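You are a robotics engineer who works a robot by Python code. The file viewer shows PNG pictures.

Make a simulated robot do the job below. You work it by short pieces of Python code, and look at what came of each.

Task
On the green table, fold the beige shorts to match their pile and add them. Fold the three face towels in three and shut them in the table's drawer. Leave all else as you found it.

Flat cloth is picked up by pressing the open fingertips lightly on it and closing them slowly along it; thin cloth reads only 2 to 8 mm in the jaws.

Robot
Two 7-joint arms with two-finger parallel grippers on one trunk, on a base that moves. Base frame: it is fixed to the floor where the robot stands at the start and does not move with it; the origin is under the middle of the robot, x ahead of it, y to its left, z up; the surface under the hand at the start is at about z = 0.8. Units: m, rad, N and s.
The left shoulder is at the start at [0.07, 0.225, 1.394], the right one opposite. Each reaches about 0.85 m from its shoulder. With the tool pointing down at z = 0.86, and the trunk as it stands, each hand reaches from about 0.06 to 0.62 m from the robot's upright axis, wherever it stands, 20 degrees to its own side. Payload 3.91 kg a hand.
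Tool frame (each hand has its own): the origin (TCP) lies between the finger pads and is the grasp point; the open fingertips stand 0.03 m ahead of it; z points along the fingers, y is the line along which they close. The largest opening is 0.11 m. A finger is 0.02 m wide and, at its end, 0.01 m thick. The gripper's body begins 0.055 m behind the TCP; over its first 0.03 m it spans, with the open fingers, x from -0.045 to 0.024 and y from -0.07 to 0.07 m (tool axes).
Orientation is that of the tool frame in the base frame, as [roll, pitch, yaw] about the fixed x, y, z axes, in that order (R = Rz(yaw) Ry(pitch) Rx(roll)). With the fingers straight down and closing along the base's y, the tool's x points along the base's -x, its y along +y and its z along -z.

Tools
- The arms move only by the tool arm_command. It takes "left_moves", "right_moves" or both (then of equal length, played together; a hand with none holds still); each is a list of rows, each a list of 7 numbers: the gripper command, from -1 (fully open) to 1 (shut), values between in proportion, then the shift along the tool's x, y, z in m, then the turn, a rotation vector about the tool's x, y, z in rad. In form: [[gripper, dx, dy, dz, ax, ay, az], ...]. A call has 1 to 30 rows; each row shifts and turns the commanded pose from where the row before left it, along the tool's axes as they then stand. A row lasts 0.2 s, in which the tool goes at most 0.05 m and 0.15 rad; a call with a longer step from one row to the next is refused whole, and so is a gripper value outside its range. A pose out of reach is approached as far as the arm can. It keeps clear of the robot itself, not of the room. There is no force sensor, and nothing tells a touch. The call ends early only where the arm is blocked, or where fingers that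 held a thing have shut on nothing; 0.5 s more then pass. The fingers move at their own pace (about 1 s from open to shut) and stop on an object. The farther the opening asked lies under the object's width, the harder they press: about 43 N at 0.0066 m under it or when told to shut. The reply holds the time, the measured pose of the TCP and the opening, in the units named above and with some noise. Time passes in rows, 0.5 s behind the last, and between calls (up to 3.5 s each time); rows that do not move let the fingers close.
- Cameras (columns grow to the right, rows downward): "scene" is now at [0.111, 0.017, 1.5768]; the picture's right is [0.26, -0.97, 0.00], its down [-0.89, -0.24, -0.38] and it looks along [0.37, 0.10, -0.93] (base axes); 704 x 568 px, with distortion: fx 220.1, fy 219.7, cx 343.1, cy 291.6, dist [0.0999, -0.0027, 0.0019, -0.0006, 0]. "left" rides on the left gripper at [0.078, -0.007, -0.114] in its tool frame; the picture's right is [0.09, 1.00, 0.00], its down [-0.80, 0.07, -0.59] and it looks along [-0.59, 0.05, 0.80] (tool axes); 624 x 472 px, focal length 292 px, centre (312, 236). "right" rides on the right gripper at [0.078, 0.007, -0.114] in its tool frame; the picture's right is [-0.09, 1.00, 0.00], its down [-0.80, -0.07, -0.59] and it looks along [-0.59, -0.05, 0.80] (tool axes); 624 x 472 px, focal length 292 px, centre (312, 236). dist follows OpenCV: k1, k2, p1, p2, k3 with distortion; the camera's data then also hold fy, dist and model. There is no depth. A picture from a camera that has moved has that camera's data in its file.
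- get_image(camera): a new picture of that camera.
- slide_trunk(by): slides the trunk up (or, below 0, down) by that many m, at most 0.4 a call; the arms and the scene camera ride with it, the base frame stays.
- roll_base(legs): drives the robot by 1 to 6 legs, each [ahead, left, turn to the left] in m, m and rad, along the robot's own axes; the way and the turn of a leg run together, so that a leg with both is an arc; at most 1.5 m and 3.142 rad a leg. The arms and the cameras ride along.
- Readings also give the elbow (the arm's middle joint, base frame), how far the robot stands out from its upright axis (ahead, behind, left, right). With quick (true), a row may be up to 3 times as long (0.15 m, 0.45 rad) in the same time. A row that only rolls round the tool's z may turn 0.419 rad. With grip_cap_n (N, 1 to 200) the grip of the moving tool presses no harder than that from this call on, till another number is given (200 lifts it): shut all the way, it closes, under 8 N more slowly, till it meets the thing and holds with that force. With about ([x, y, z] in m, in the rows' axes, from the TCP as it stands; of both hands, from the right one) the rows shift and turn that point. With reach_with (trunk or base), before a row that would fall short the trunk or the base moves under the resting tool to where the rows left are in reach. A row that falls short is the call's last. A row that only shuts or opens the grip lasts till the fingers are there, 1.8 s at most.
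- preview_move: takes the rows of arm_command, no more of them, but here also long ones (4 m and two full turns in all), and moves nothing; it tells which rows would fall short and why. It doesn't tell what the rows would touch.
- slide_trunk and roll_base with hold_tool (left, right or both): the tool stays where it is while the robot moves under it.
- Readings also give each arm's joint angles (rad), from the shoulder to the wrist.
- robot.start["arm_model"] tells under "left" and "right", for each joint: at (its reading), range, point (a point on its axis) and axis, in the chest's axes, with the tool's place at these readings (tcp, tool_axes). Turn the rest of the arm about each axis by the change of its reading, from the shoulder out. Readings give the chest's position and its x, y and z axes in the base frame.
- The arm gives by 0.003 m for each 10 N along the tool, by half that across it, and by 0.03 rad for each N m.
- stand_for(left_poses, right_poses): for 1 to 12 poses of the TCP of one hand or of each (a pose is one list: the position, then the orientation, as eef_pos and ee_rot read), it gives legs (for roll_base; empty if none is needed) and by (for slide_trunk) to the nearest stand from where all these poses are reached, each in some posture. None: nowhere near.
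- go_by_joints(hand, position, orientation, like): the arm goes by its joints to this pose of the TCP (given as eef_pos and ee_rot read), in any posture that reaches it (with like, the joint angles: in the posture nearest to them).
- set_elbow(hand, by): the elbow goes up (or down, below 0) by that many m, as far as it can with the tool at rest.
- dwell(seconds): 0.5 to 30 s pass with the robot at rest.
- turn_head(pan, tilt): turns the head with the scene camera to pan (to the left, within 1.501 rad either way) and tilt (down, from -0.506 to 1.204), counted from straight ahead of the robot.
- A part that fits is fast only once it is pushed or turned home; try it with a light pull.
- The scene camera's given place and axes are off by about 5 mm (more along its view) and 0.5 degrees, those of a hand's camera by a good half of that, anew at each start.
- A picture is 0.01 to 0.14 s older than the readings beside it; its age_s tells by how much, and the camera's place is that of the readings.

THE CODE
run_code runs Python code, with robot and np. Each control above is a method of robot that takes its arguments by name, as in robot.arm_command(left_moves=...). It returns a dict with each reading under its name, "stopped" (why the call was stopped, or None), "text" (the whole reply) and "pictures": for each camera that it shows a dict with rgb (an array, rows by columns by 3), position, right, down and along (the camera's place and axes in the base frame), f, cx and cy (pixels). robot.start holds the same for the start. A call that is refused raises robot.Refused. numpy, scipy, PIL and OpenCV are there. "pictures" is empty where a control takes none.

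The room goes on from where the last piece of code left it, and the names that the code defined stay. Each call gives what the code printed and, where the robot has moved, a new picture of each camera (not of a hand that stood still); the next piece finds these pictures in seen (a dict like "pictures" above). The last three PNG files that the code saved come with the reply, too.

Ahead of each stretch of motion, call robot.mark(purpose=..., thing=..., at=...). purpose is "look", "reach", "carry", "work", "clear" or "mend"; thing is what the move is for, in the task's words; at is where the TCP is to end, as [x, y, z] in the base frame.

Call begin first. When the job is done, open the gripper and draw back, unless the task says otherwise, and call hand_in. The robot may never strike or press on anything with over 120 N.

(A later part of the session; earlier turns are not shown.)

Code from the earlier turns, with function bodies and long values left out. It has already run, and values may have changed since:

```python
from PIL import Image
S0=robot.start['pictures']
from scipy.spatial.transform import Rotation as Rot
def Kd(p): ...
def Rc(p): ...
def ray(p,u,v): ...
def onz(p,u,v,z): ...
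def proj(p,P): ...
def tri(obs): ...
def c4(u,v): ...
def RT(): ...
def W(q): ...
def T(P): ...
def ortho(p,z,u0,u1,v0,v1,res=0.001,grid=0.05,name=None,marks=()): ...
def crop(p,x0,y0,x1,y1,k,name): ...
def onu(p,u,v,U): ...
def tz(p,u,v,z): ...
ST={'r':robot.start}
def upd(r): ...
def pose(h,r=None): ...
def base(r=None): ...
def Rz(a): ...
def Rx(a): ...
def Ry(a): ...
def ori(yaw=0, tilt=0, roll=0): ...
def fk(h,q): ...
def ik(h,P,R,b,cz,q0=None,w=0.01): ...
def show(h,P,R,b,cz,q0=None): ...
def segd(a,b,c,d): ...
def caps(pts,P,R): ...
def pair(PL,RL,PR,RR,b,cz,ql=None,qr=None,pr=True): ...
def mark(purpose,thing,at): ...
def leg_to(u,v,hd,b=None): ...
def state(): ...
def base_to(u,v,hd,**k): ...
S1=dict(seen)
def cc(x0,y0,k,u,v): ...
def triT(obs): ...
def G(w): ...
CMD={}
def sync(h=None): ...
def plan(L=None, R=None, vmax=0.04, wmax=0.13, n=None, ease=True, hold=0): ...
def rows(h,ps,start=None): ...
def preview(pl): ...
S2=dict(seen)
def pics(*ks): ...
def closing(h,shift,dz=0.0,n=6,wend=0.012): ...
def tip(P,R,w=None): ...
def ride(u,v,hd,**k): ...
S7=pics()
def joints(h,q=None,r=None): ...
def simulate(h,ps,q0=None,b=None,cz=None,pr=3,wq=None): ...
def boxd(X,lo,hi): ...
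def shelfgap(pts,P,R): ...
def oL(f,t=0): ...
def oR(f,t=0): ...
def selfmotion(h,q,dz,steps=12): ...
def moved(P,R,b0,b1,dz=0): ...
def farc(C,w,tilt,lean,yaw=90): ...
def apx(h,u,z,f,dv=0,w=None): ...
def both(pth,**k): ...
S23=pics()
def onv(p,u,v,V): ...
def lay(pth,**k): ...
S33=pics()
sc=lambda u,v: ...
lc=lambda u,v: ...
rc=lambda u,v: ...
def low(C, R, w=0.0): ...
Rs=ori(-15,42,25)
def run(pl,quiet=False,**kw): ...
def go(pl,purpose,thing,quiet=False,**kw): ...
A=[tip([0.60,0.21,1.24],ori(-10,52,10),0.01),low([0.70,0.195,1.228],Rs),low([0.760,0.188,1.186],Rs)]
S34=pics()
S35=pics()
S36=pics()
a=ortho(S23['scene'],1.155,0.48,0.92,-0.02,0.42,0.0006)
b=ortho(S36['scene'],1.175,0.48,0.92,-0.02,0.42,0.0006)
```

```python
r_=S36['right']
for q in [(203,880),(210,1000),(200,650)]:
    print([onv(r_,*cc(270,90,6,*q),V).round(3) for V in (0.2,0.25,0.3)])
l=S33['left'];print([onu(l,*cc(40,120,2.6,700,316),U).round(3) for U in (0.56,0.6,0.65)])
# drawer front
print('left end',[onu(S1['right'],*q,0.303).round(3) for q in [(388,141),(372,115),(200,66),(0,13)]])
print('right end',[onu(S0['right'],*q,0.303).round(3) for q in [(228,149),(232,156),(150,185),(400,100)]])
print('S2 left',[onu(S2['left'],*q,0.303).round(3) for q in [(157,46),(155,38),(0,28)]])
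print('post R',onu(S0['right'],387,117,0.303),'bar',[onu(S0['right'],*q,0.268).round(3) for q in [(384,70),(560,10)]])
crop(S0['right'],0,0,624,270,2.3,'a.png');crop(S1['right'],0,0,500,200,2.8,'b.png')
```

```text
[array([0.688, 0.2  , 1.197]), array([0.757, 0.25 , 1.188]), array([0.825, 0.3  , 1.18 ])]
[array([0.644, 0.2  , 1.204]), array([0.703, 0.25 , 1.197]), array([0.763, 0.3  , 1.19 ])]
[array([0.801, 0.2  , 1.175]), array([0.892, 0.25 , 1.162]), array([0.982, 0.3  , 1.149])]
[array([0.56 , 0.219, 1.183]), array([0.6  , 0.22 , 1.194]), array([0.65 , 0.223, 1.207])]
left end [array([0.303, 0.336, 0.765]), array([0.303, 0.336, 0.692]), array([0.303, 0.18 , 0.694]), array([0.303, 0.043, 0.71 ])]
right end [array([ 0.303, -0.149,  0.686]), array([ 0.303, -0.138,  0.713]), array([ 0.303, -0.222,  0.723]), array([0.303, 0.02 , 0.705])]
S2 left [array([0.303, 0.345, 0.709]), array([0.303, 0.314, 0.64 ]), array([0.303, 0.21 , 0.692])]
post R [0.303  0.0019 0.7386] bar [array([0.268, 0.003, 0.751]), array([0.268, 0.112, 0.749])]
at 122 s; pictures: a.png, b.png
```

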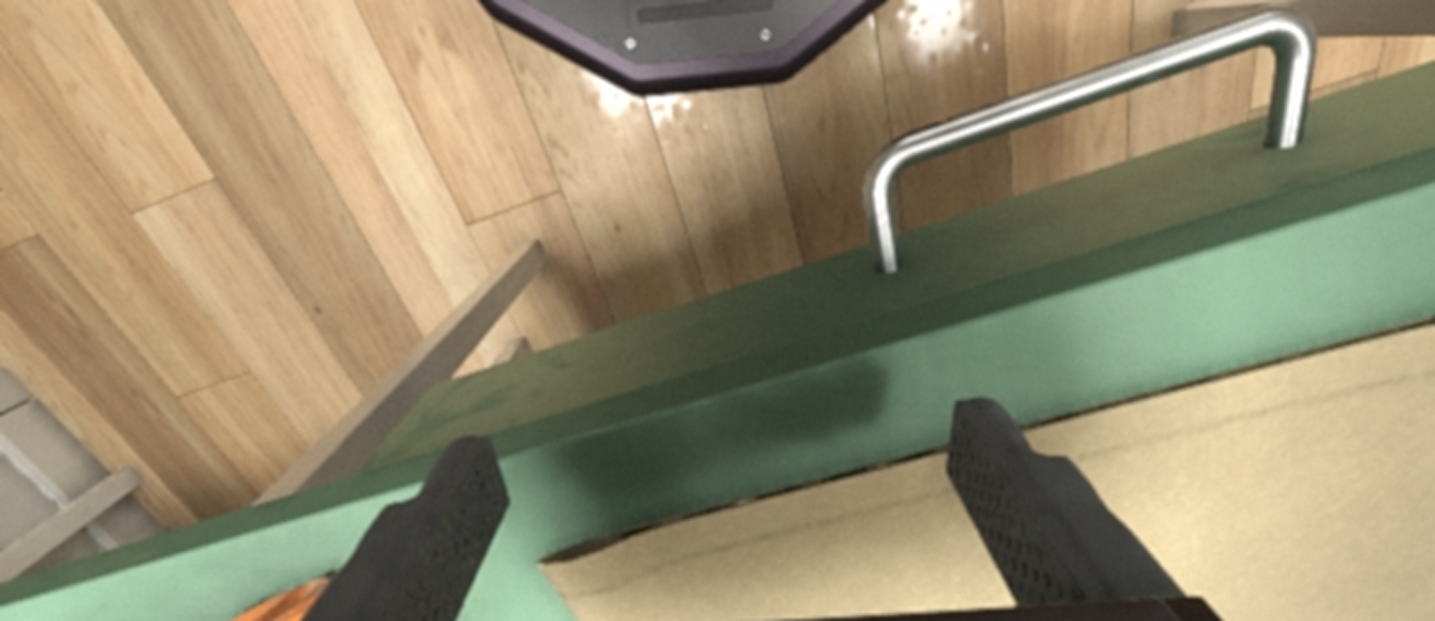

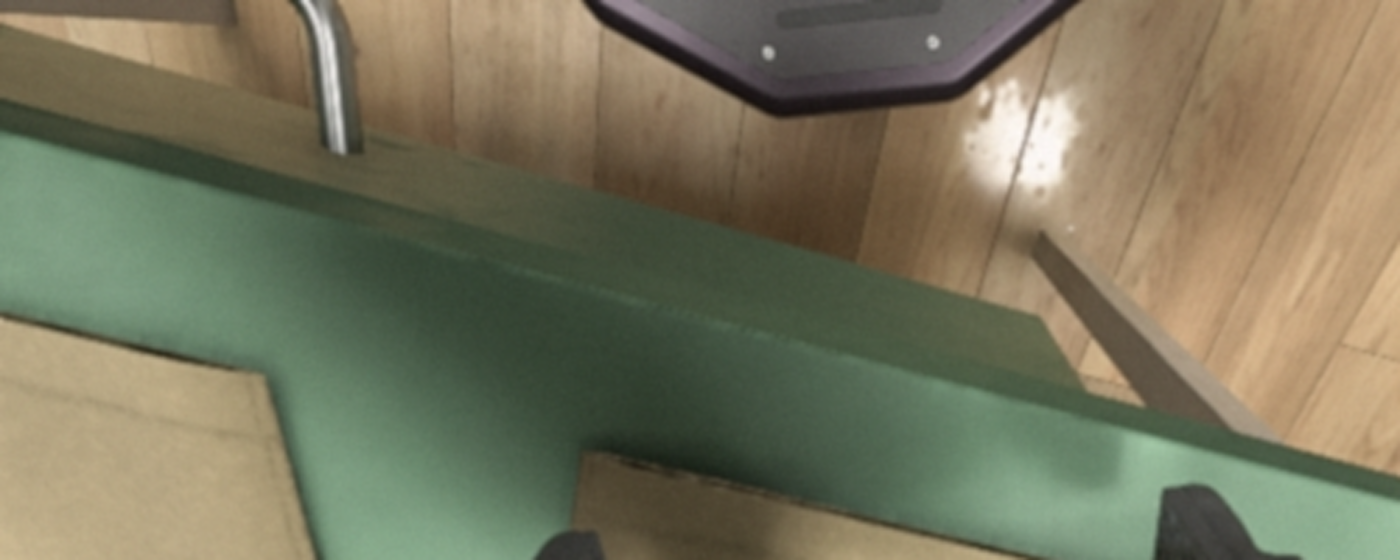

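```python
Rp_=ori(-12,38,0)
A=[low([0.66,0.225,1.225],ori(-13,39,8),0.07),low([0.635,0.225,1.195],Rp_,0.075),low([0.635,0.225,1.171],Rp_,0.075)]
go(plan(L=A,vmax=0.022,hold=1),'work','beige shorts');S37=pics()
```

```text
10 rows: every row is in reach
left at [0.6234 0.2273 1.2023] dev [-0.0013  0.0001  0.0015] ang 0.003 w 0.0733 q [ 0.45 -0.12 -0.24  1.67  0.38 -1.46 -0.33] elb [0.2  0.31 1.18]
at 124 s; pictures: scene, left
```

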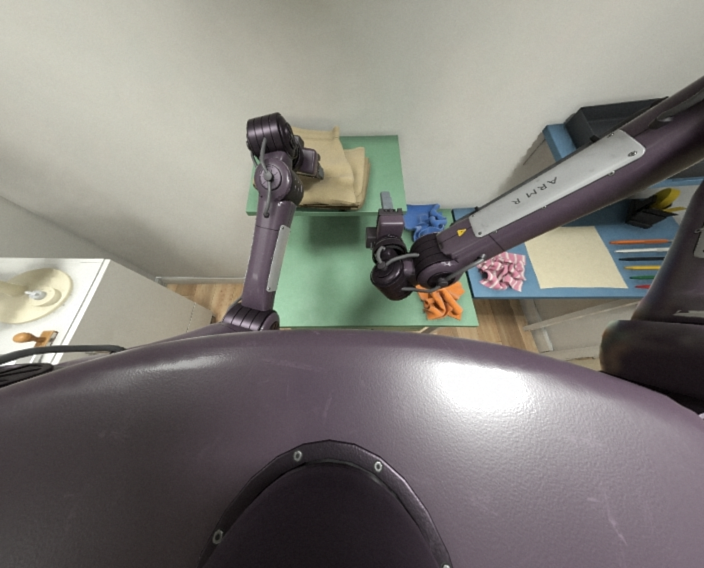

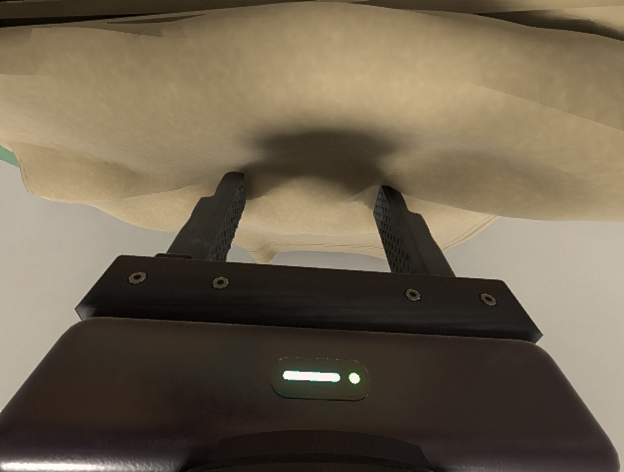

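```python
go(plan(L=[low([0.63,0.228,1.20],Rp_,0.075),low([0.62,0.25,1.235],ori(-8,42),0.06)],vmax=0.03),'clear','beige shorts')
mark('reach','drawer',[0.26,0.069,0.73])
ride(-0.30,-0.15,0);S38=pics()
a=ortho(S23['scene'],1.155,0.48,0.92,-0.02,0.42,0.0006);b=ortho(S38['scene'],1.175,0.48,0.92,-0.02,0.42,0.0006)
Image.fromarray(np.hstack([a,b])).save('a.png')
```

```text
4 rows: every row is in reach
left at [0.6072 0.2515 1.2647] dev [-0.0003 -0.0003  0.0007] ang 0.005 w 0.0597 q [ 0.49 -0.01 -0.3   1.83  0.44 -1.57 -0.25] elb [0.21 0.34 1.19]
t 128.3 stopped None base [-0.311 -0.157] -0.5 chest z 1.4416
  left [ 0.3189 -0.0311  1.2629] zax [ 0.66 -0.09 -0.75] yax [0.14 0.99 0.  ] w 0.0597 q [ 0.49 -0.01 -0.3   1.83  0.44 -1.57 -0.25] elb [-0.08  0.06  1.19]
  right [ 0.1729 -0.2522  1.2194] zax [ 0.97 -0.01 -0.23] yax [-0.23 -0.   -0.97] w 0.0595 q [ 1.93  0.43 -2.57  2.29  0.23 -1.58  0.63] elb [ 0.02 -0.5   1.52]
at 128 s; pictures: scene, right, left, a.png
```

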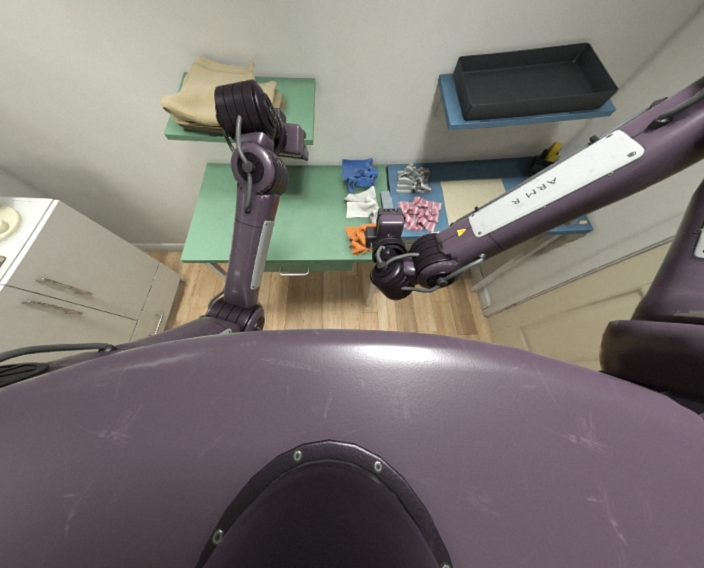

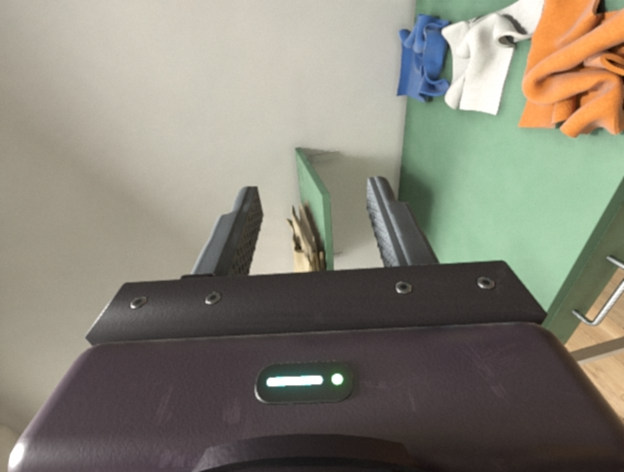

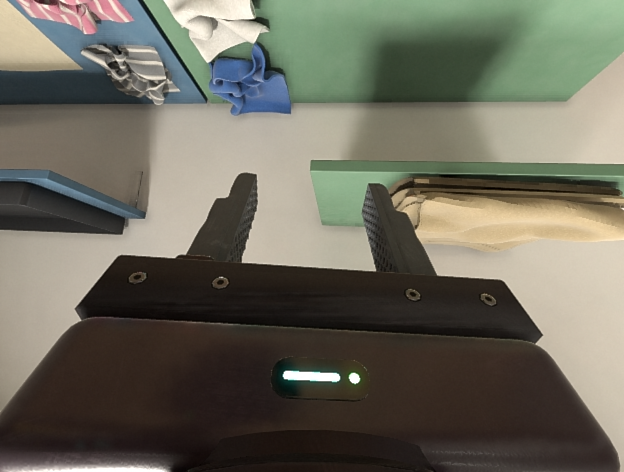

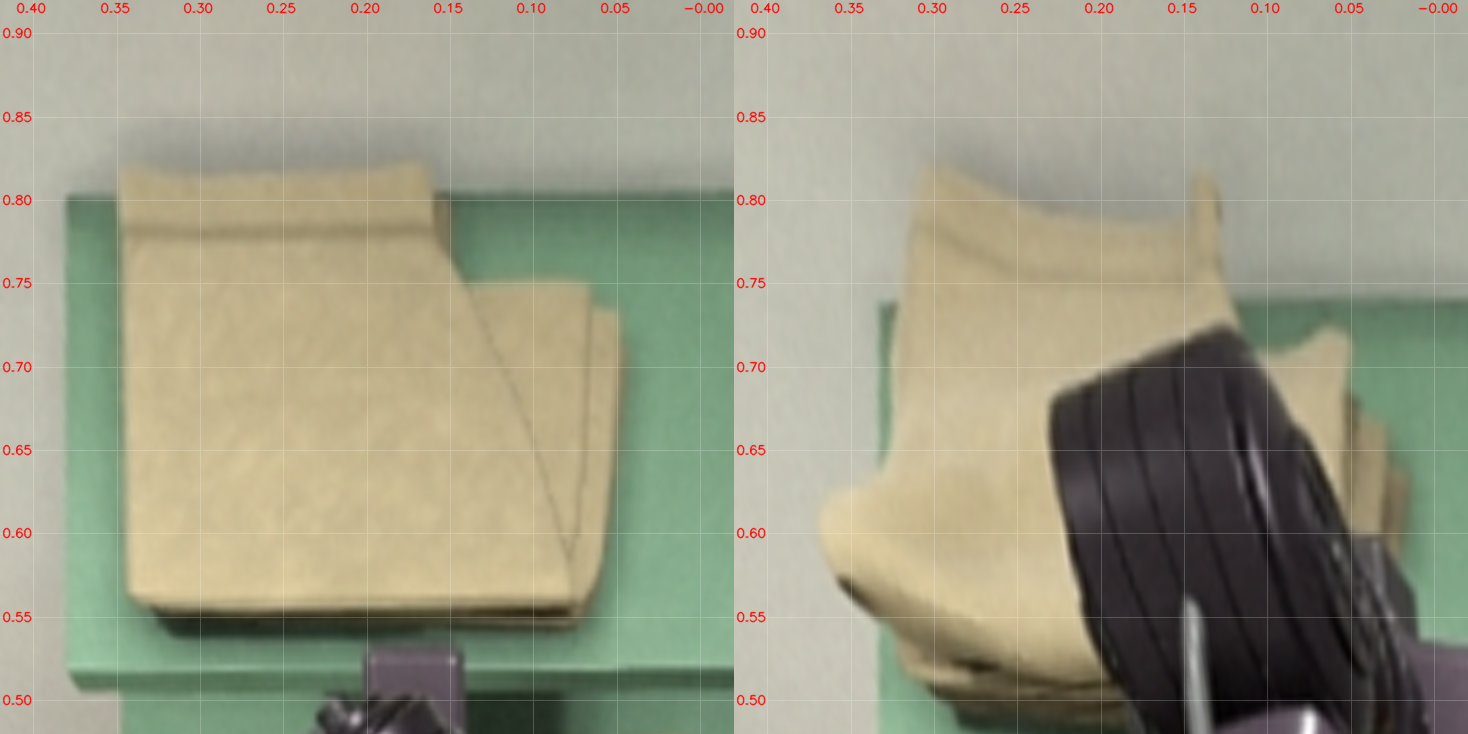

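```python
crop(S38['scene'],255,245,375,290,10,'a.png');crop(S38['right'],540,220,624,340,7,'b.png')
o1=ortho(S38['right'],0.815,0.29,0.88,-0.40,-0.11,0.0006);o2=ortho(S7['left'],0.815,0.29,0.88,-0.40,-0.11,0.0006);o3=ortho(S38['left'],0.815,0.29,0.88,-0.40,-0.11,0.0006)
Image.fromarray(np.hstack([o1,o2,o3])).save('c.png')
```

```text
at 128 s; pictures: a.png, b.png, c.png
```

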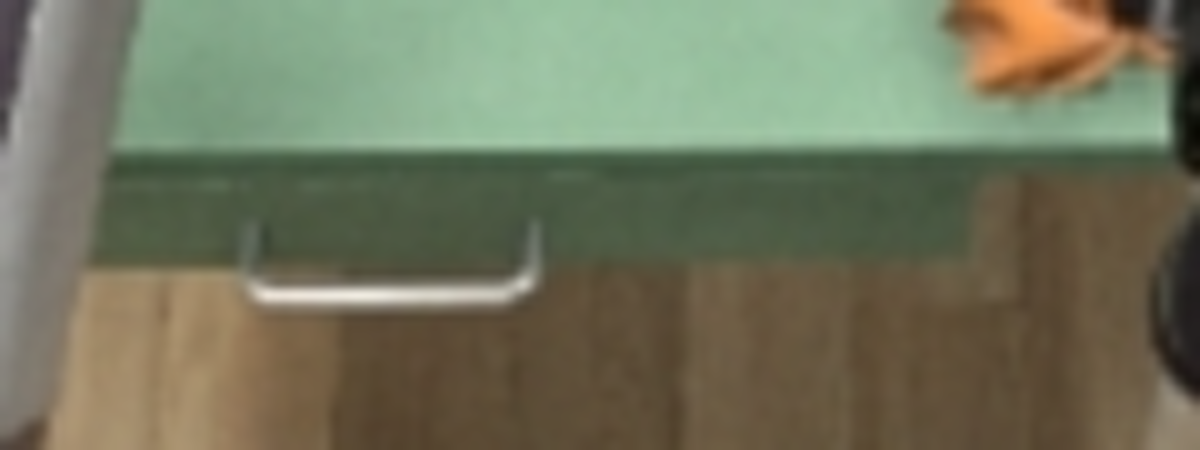

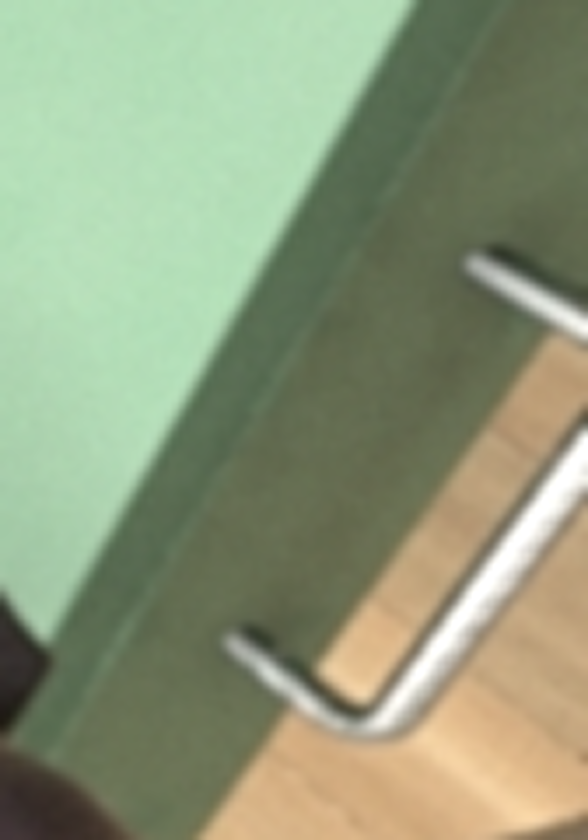

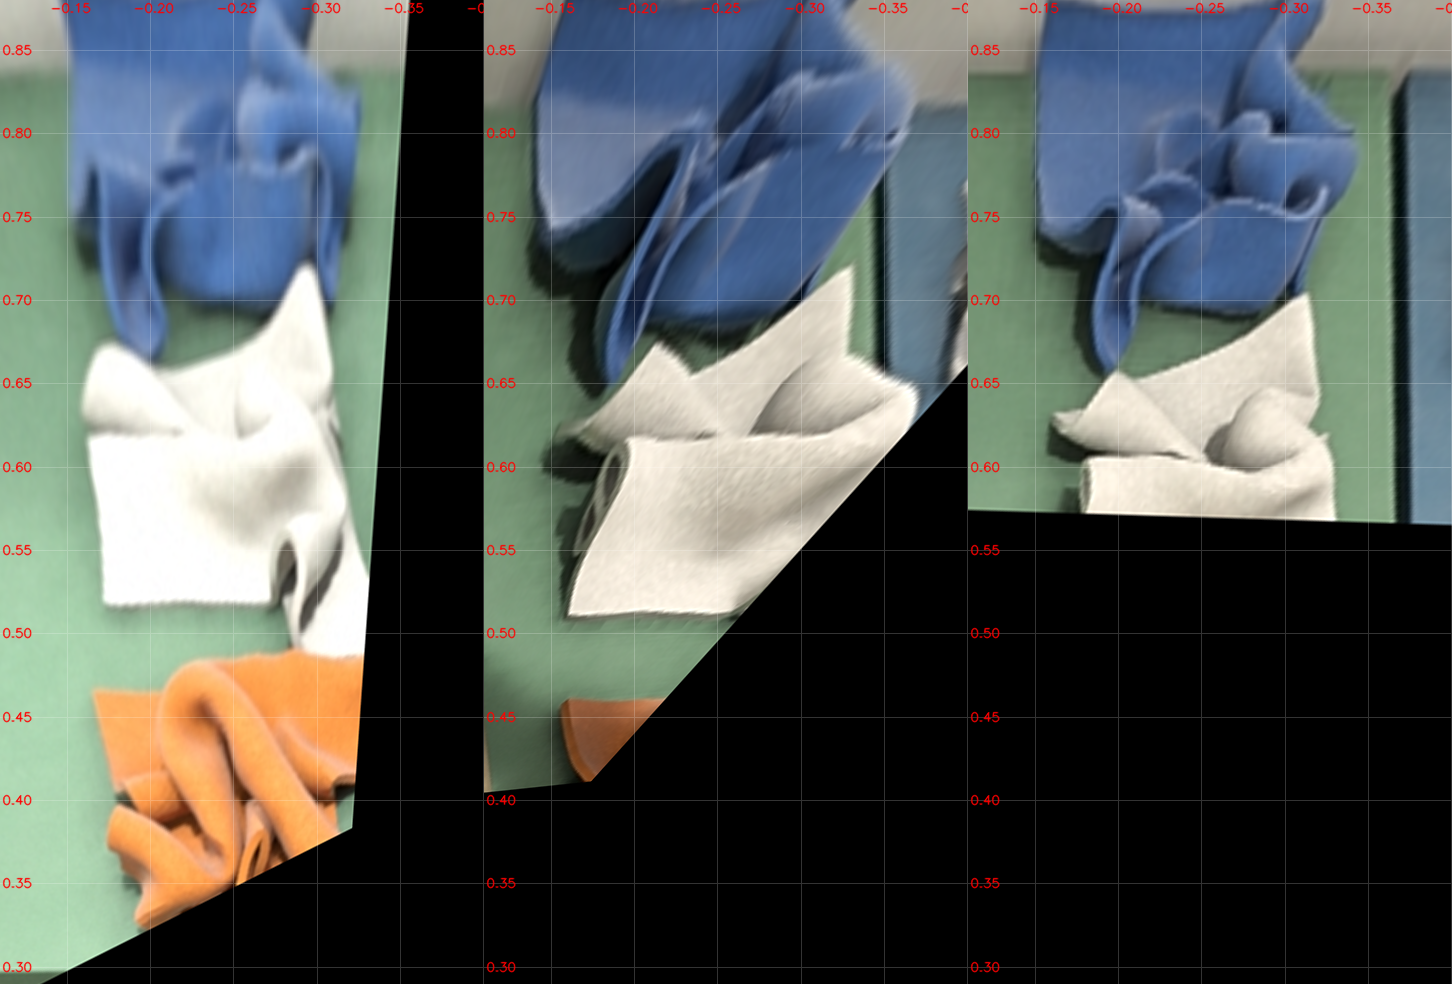

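```python
sc=lambda u,v:(S38['scene'],*cc(255,245,10,u,v));rc=lambda u,v:(S38['right'],*cc(540,220,7,u,v))
print('left post',triT([sc(252,222),rc(228,637),(S0['right'],558,62),(S1['right'],123,53)]))
print('right post',triT([sc(536,222),rc(470,260),(S0['right'],386,117)]))
print('left bend',triT([sc(256,292),rc(360,728),(S0['right'],563,12),(S1['right'],110,-2)]))
print('right bend',triT([sc(527,289),(S0['right'],386,69)]))
print('front lower right',triT([sc(968,262),(S0['right'],189,167)]))
print([onu(S38['scene'],*cc(255,245,10,*q),0.302).round(3) for q in [(968,262),(972,178)]])
```

```text
left post (array([0.3037, 0.1335, 0.7268]), [0.0052, 0.0064, 0.0031, 0.0018])
right post (array([0.3002, 0.0013, 0.7374]), [0.0069, 0.0043, 0.0028])
left bend (array([0.271 , 0.1296, 0.7266]), [0.0079, 0.0063, 0.003, 0.0011])
right bend (array([0.2762, 0.01  , 0.7031]), [0.0024, 0.0024])
front lower right (array([ 0.3078, -0.2014,  0.6743]), [0.004, 0.004])
[array([ 0.302, -0.2  ,  0.677]), array([ 0.302, -0.198,  0.758])]
at 128 s; pictures: none, as the robot has not moved
```

```python
def bpose(P,R): return dict(position=[float(x) for x in W(P)],orientation=[float(x) for x in Rot.from_matrix(RT()@R).as_euler('xyz')])
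def jpath(h,qg,n=9):
    q0=np.array(ST['r'][h+'_joint angles'])
    for f in np.linspace(0,1,n):
        q=q0+(np.array(qg)-q0)*f;J=joints(h,q);print('  tcp',J[-1].round(2),'elb',J[3].round(2),'j5',J[4].round(2))
mark('reach','drawer',[0.26,0.067,0.73])
upd(robot.slide_trunk(by=-0.11));sync();state()
Pg,Rg_=np.array([0.17,-0.36,1.02]),ori(0,35)
qg,e,ea,pts=ik('right',Pg,Rg_,base(),ST['r']['chest position'][2],[0.1,0.15,0.0,1.9,0,-1.3,0]);print(qg,e,ea);jpath('right',qg)
```

```text
t 130.2 stopped None base [-0.311 -0.157] -0.5 chest z 1.3319
  left [ 0.3156 -0.0333  1.1551] zax [ 0.66 -0.09 -0.74] yax [0.14 0.99 0.  ] w 0.0597 q [ 0.48 -0.01 -0.3   1.83  0.43 -1.57 -0.24] elb [-0.08  0.06  1.08]
  right [ 0.1703 -0.255   1.1106] zax [ 0.97 -0.01 -0.22] yax [-0.22 -0.   -0.97] w 0.0595 q [ 1.93  0.43 -2.56  2.29  0.22 -1.58  0.64] elb [ 0.02 -0.5   1.41]
[-0.1531  0.0887 -0.1082  2.1919  0.0478 -1.4256  0.0848] 1.916620077445973e-06 5.479382202857321e-06
  tcp [ 0.17 -0.26  1.11] elb [ 0.02 -0.5   1.41] j5 [-0.01 -0.32  1.2 ]
  tcp [ 0.12 -0.15  1.1 ] elb [ 0.04 -0.48  1.35] j5 [-0.03 -0.26  1.19]
  tcp [ 0.09 -0.08  1.13] elb [ 0.04 -0.47  1.28] j5 [-0.05 -0.21  1.21]
  tcp [ 0.07 -0.04  1.17] elb [ 0.02 -0.46  1.21] j5 [-0.06 -0.18  1.23]
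  tcp [ 0.09 -0.03  1.21] elb [-0.01 -0.44  1.15] j5 [-0.05 -0.18  1.25]
  tcp [ 0.14 -0.07  1.22] elb [-0.06 -0.43  1.1 ] j5 [-0.02 -0.2   1.26]
  tcp [ 0.18 -0.14  1.19] elb [-0.12 -0.42  1.06] j5 [ 0.   -0.24  1.24]
  tcp [ 0.2  -0.24  1.12] elb [-0.19 -0.41  1.04] j5 [ 0.01 -0.3   1.2 ]
  tcp [ 0.17 -0.36  1.02] elb [-0.27 -0.41  1.03] j5 [-0.01 -0.37  1.14]
at 130 s; pictures: scene, right, left
```

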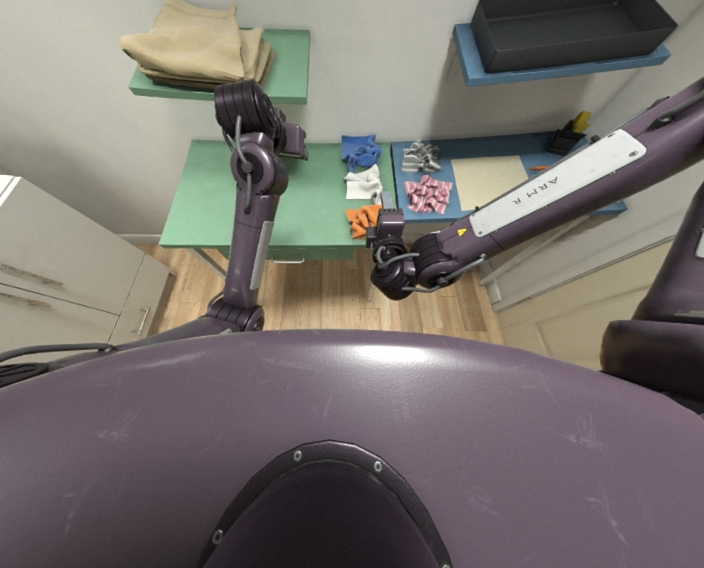

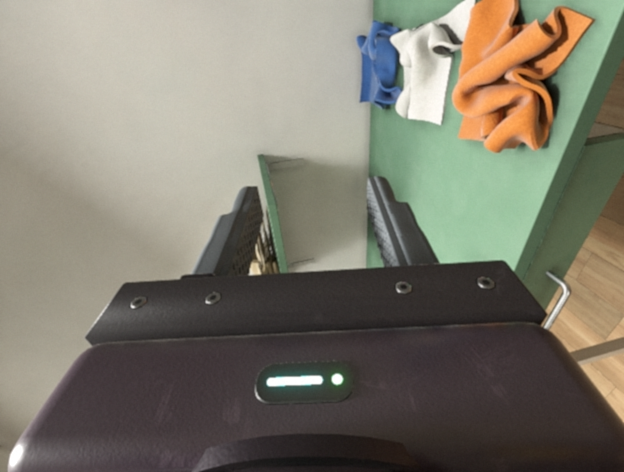

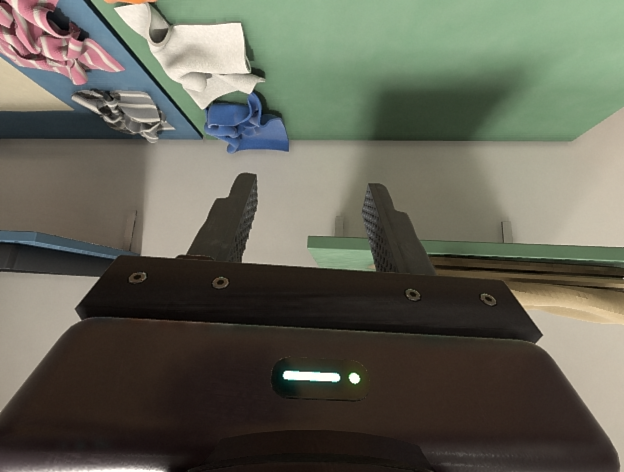

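```python
S39=dict(seen)
pl=plan(L=[([0.24,0.02,1.0],Ry(-48)@ori(-35,0),0.05),([0.19,0.06,0.85],Ry(-56)@ori(-70,0),0.04),tip([0.232,0.067,0.745],oL(60),0.036)],
        R=[([0.19,-0.31,1.09],Ry(-72)@ori(75,0),0.06),([0.21,-0.37,1.05],Ry(-64)@ori(55,0),0.06),([0.22,-0.41,1.02],Ry(-58)@ori(40,0),0.06)],vmax=0.045)
o=simulate('right',pl['right'],pr=4);print(selfmotion('right',o[-1][0],-0.45,25))
go(pl,'reach','drawer',hand='left')
upd(robot.set_elbow(hand='right',by=-0.40));state();S40=pics()
```

```text
0 [ 0.17 -0.26  1.11] q [ 1.93  0.48 -2.55  2.29  0.1  -1.54  0.75] e 0.000 0.00 elb [ 0.02 -0.51  1.41] j5 [-0.   -0.32  1.2 ] j6 [-0.01 -0.26  1.15] shelf gap 0.396
4 [ 0.19 -0.32  1.09] q [ 2.02  0.32 -2.55  2.23 -0.97 -1.32  2.17] e 0.001 0.01 elb [ 0.02 -0.47  1.44] j5 [ 0.01 -0.29  1.22] j6 [ 0.01 -0.31  1.15] shelf gap 0.410
8 [ 0.21 -0.36  1.05] q [ 1.71  1.02 -2.49  2.18  0.48 -1.02  0.6 ] e 0.000 0.00 elb [-0.08 -0.63  1.34] j5 [ 0.   -0.43  1.15] j6 [ 0.04 -0.36  1.13] shelf gap 0.432
12 [ 0.22 -0.41  1.02] q [ 1.65  1.16 -2.37  2.09  0.16 -0.84  1.04] e 0.000 0.00 elb [-0.11 -0.65  1.33] j5 [ 0.02 -0.46  1.16] j6 [ 0.06 -0.41  1.12] shelf gap 0.462
(array([-0.224 , -0.0233,  0.1336,  2.0903, -0.1898, -0.8503, -0.6264]), np.float64(-0.29385713094250177))
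13 rows: right hand would fall short: row 5, 6, 7, 8, 9, 10, 11, 12, 13 (row 5: joint 3 at its end (1 is at the shoulder); short by 0.004 m and 0.017 rad; another posture of the arm reaches the last pose; with reach_with the robot looks for a place from which the rows are in reach)
Traceback (most recent call last):
  File "code84", line 6, in <module>
    go(pl,'reach','drawer',hand='left')
    ~~^^^^^^^^^^^^^^^^^^^^^^^^^^^^^^^^^
  File "code75", line 17, in go
    if 'every row' not in pv['text']: raise RuntimeError('not in reach')
                                      ^^^^^^^^^^^^^^^^^^^^^^^^^^^^^^^^^^
RuntimeError: not in reach
at 130 s; pictures: scene
```

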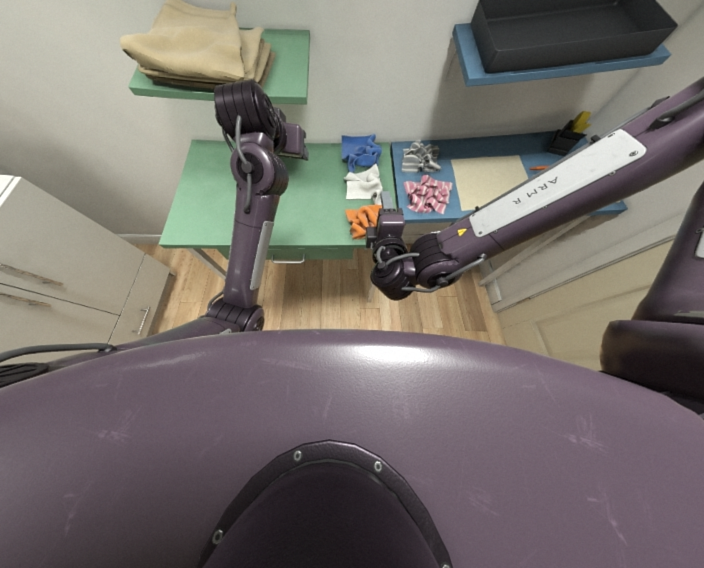

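```python
Lh=[([0.24,0.02,1.0],Ry(-48)@ori(-35,0),0.05),([0.19,0.06,0.85],Ry(-56)@ori(-70,0),0.04),tip([0.232,0.067,0.745],oL(60),0.036)]
best=None
for Rr in ([([0.21,-0.26,1.07],oR(66),0.06),([0.24,-0.31,1.03],oR(56),0.06),([0.25,-0.39,1.0],Ry(-50)@ori(70,0),0.06)],
           [([0.22,-0.26,1.06],oR(62),0.06),([0.26,-0.29,1.02],oR(52),0.06),([0.27,-0.34,1.0],oR(48),0.06)]):
    pl=plan(L=Lh,R=Rr,vmax=0.045);pv=preview(pl)
    o=simulate('right',pl['right'],pr=0);print(o[-1][0].round(2),selfmotion('right',o[-1][0],-0.45,25))
    if best is None and 'every row' in pv['text']: best=pl
```

```text
14 rows: every row is in reach
[ 1.33  1.09 -1.85  1.95 -0.29 -0.79  0.69] (array([-0.0768, -0.0015,  0.0352,  1.9551, -0.0625, -1.0077, -1.1967]), np.float64(-0.2574874133116739))
13 rows: every row is in reach
[ 1.22  0.92 -1.65  1.86 -0.49 -0.85  0.43] (array([ 0.0194,  0.0045, -0.1633,  1.8719,  0.2233, -1.051 , -1.6561]), np.float64(-0.2298432465279823))
at 130 s; pictures: scene
```

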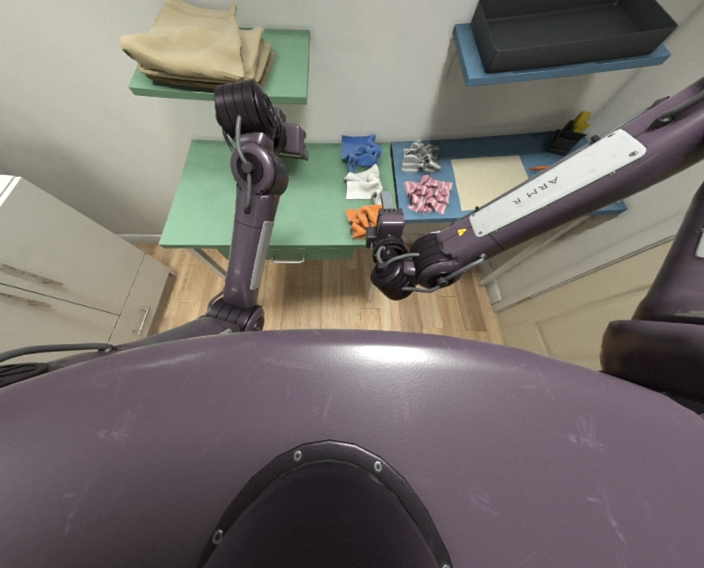

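```python
go(best,'reach','drawer',hand='left')
upd(robot.set_elbow(hand='right',by=-0.26));state();S40=pics()
```

```text
14 rows: every row is in reach
left at [0.2081 0.0663 0.7589] dev [ 0.0021 -0.0007 -0.0011] ang 0.002 w 0.0366 q [-0.06  0.39 -0.59  1.27  0.38 -0.14 -1.02] elb [-0.24  0.17  1.05]
right at [ 0.2516 -0.3874  0.9988] dev [ 0.0016  0.0026 -0.0012] ang 0.005 w 0.0595 q [ 1.28  1.09 -1.8   1.96 -0.29 -0.8   0.66] elb [-0.1  -0.64  1.28]
t 137.0 stopped None base [-0.311 -0.157] -0.5 chest z 1.3314
  left [0.208  0.0672 0.759 ] zax [ 0.87 -0.   -0.5 ] yax [0.5  0.   0.87] w 0.0366 q [-0.06  0.39 -0.59  1.27  0.38 -0.14 -1.02] elb [-0.24  0.17  1.05]
  right [ 0.2509 -0.3865  0.9998] zax [ 0.76  0.   -0.64] yax [-0.61  0.34 -0.72] w 0.0595 q [-0.05  0.33 -0.12  1.96 -0.2  -0.99 -0.72] elb [-0.24 -0.47  1.05]
at 137 s; pictures: scene, right, left
```

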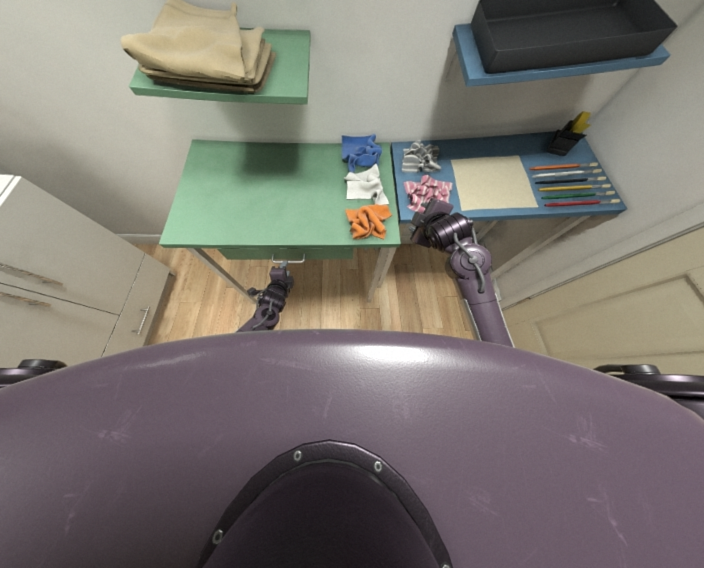

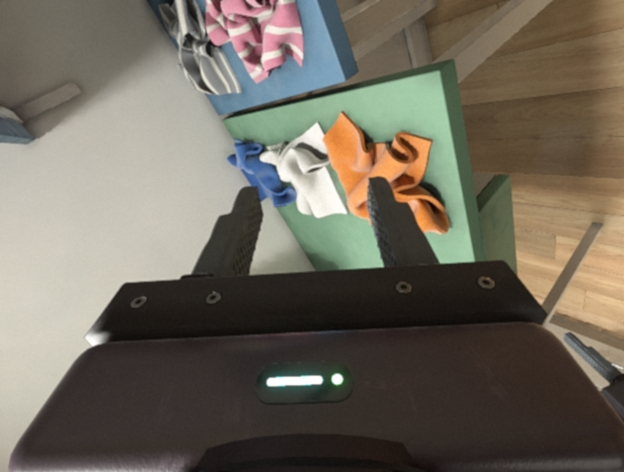

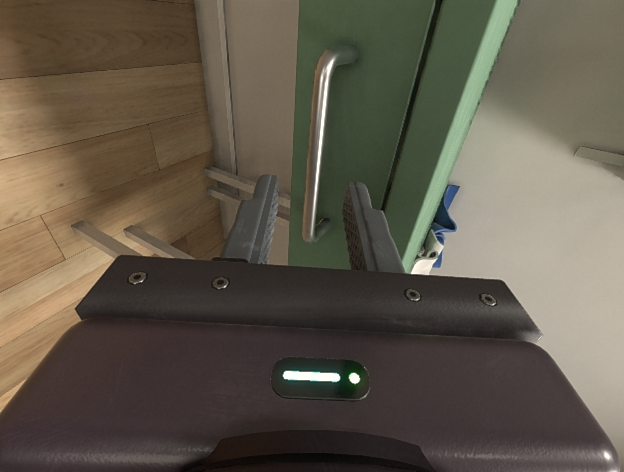

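```python
l=S40['left']
def barfit(obs):
    # a line along v: find (u,z) from rays
    A=[];b=[]
    for p,x,y in obs:
        r=T(ray(p,x,y));o=T(p['position']);n=np.array([r[2],-r[0]]);n/=np.linalg.norm(n);A.append(n);b.append(n@o[[0,2]])
    X=np.linalg.lstsq(np.array(A),np.array(b),rcond=None)[0];return X,(np.array(A)@X-b).round(4)
print(barfit([(l,322,100),(l,314,190),(S0['right'],470,42),(S0['right'],430,55),(S38['scene'],*cc(255,245,10,390,296)),(S38['right'],*cc(540,220,7,490,570))]))
print('left post',triT([(l,348,54),(S0['right'],558,62),(S1['right'],123,53)]),'right post',triT([(l,325,222),(S0['right'],386,117)]))
print('front lower edge',onu(l,296,100,0.303),'top of front',onu(l,419,90,0.303),'table edge',onu(l,462,90,0.298))
```

```text
(array([0.2711, 0.7248]), array([ 0.0007,  0.0015,  0.0022,  0.0018, -0.0083,  0.0027]))
left post (array([0.3049, 0.1321, 0.7233]), [0.0015, 0.0015, 0.0018]) right post (array([0.3069, 0.0028, 0.7233]), [0.0009, 0.0009])
front lower edge [0.303  0.0977 0.6882] top of front [0.303  0.1183 0.7726] table edge [0.298  0.1227 0.7957]
at 137 s; pictures: none, as the robot has not moved
```

```python
Rh=oL(60)
go(plan(L=[tip([0.283,0.067,0.7165],Rh,0.03)],vmax=0.025),'reach','drawer')
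P,R,_=CMD['left'];run({'left':[(P,R,0.0)]})
go(plan(L=[(P+[-0.20,0,0],Rh,0.0)],vmax=0.025),'work','drawer');S41=pics()
```

```text
4 rows: every row is in reach
left at [0.2593 0.0664 0.7301] dev [ 0.0023 -0.0006 -0.0014] ang 0.004 w 0.0307 q [ 0.14  0.27 -0.6   0.94  0.32 -0.04 -1.  ] elb [-0.18  0.14  1.04]
left at [0.2601 0.0661 0.7317] dev [ 0.0031 -0.0009  0.0002] ang 0.007 w 0.0098 q [ 0.14  0.27 -0.59  0.95  0.32 -0.04 -1.  ] elb [-0.18  0.14  1.04]
10 rows: every row is in reach
left at [0.0626 0.0639 0.7317] dev [ 0.0056 -0.0031  0.0002] ang 0.010 w 0.0096 q [-0.39  0.44 -0.63  1.41  0.58  0.02 -1.03] elb [-0.33  0.19  1.07]
at 141 s; pictures: scene, left
```

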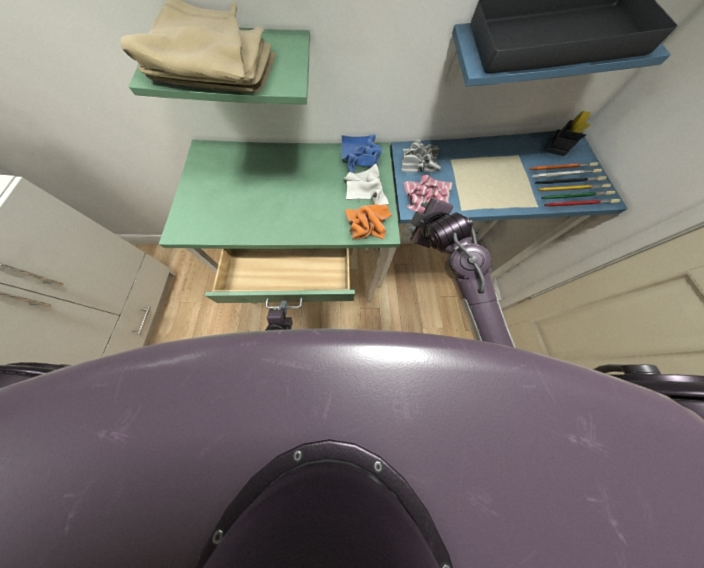

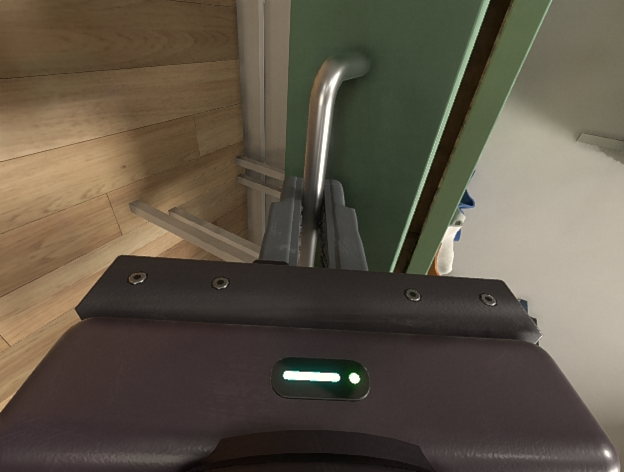

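```python
crop(S41['scene'],195,235,370,320,8,'a.png');crop(S41['right'],400,100,624,330,5,'b.png')
```

```text
at 141 s; pictures: a.png, b.png
```

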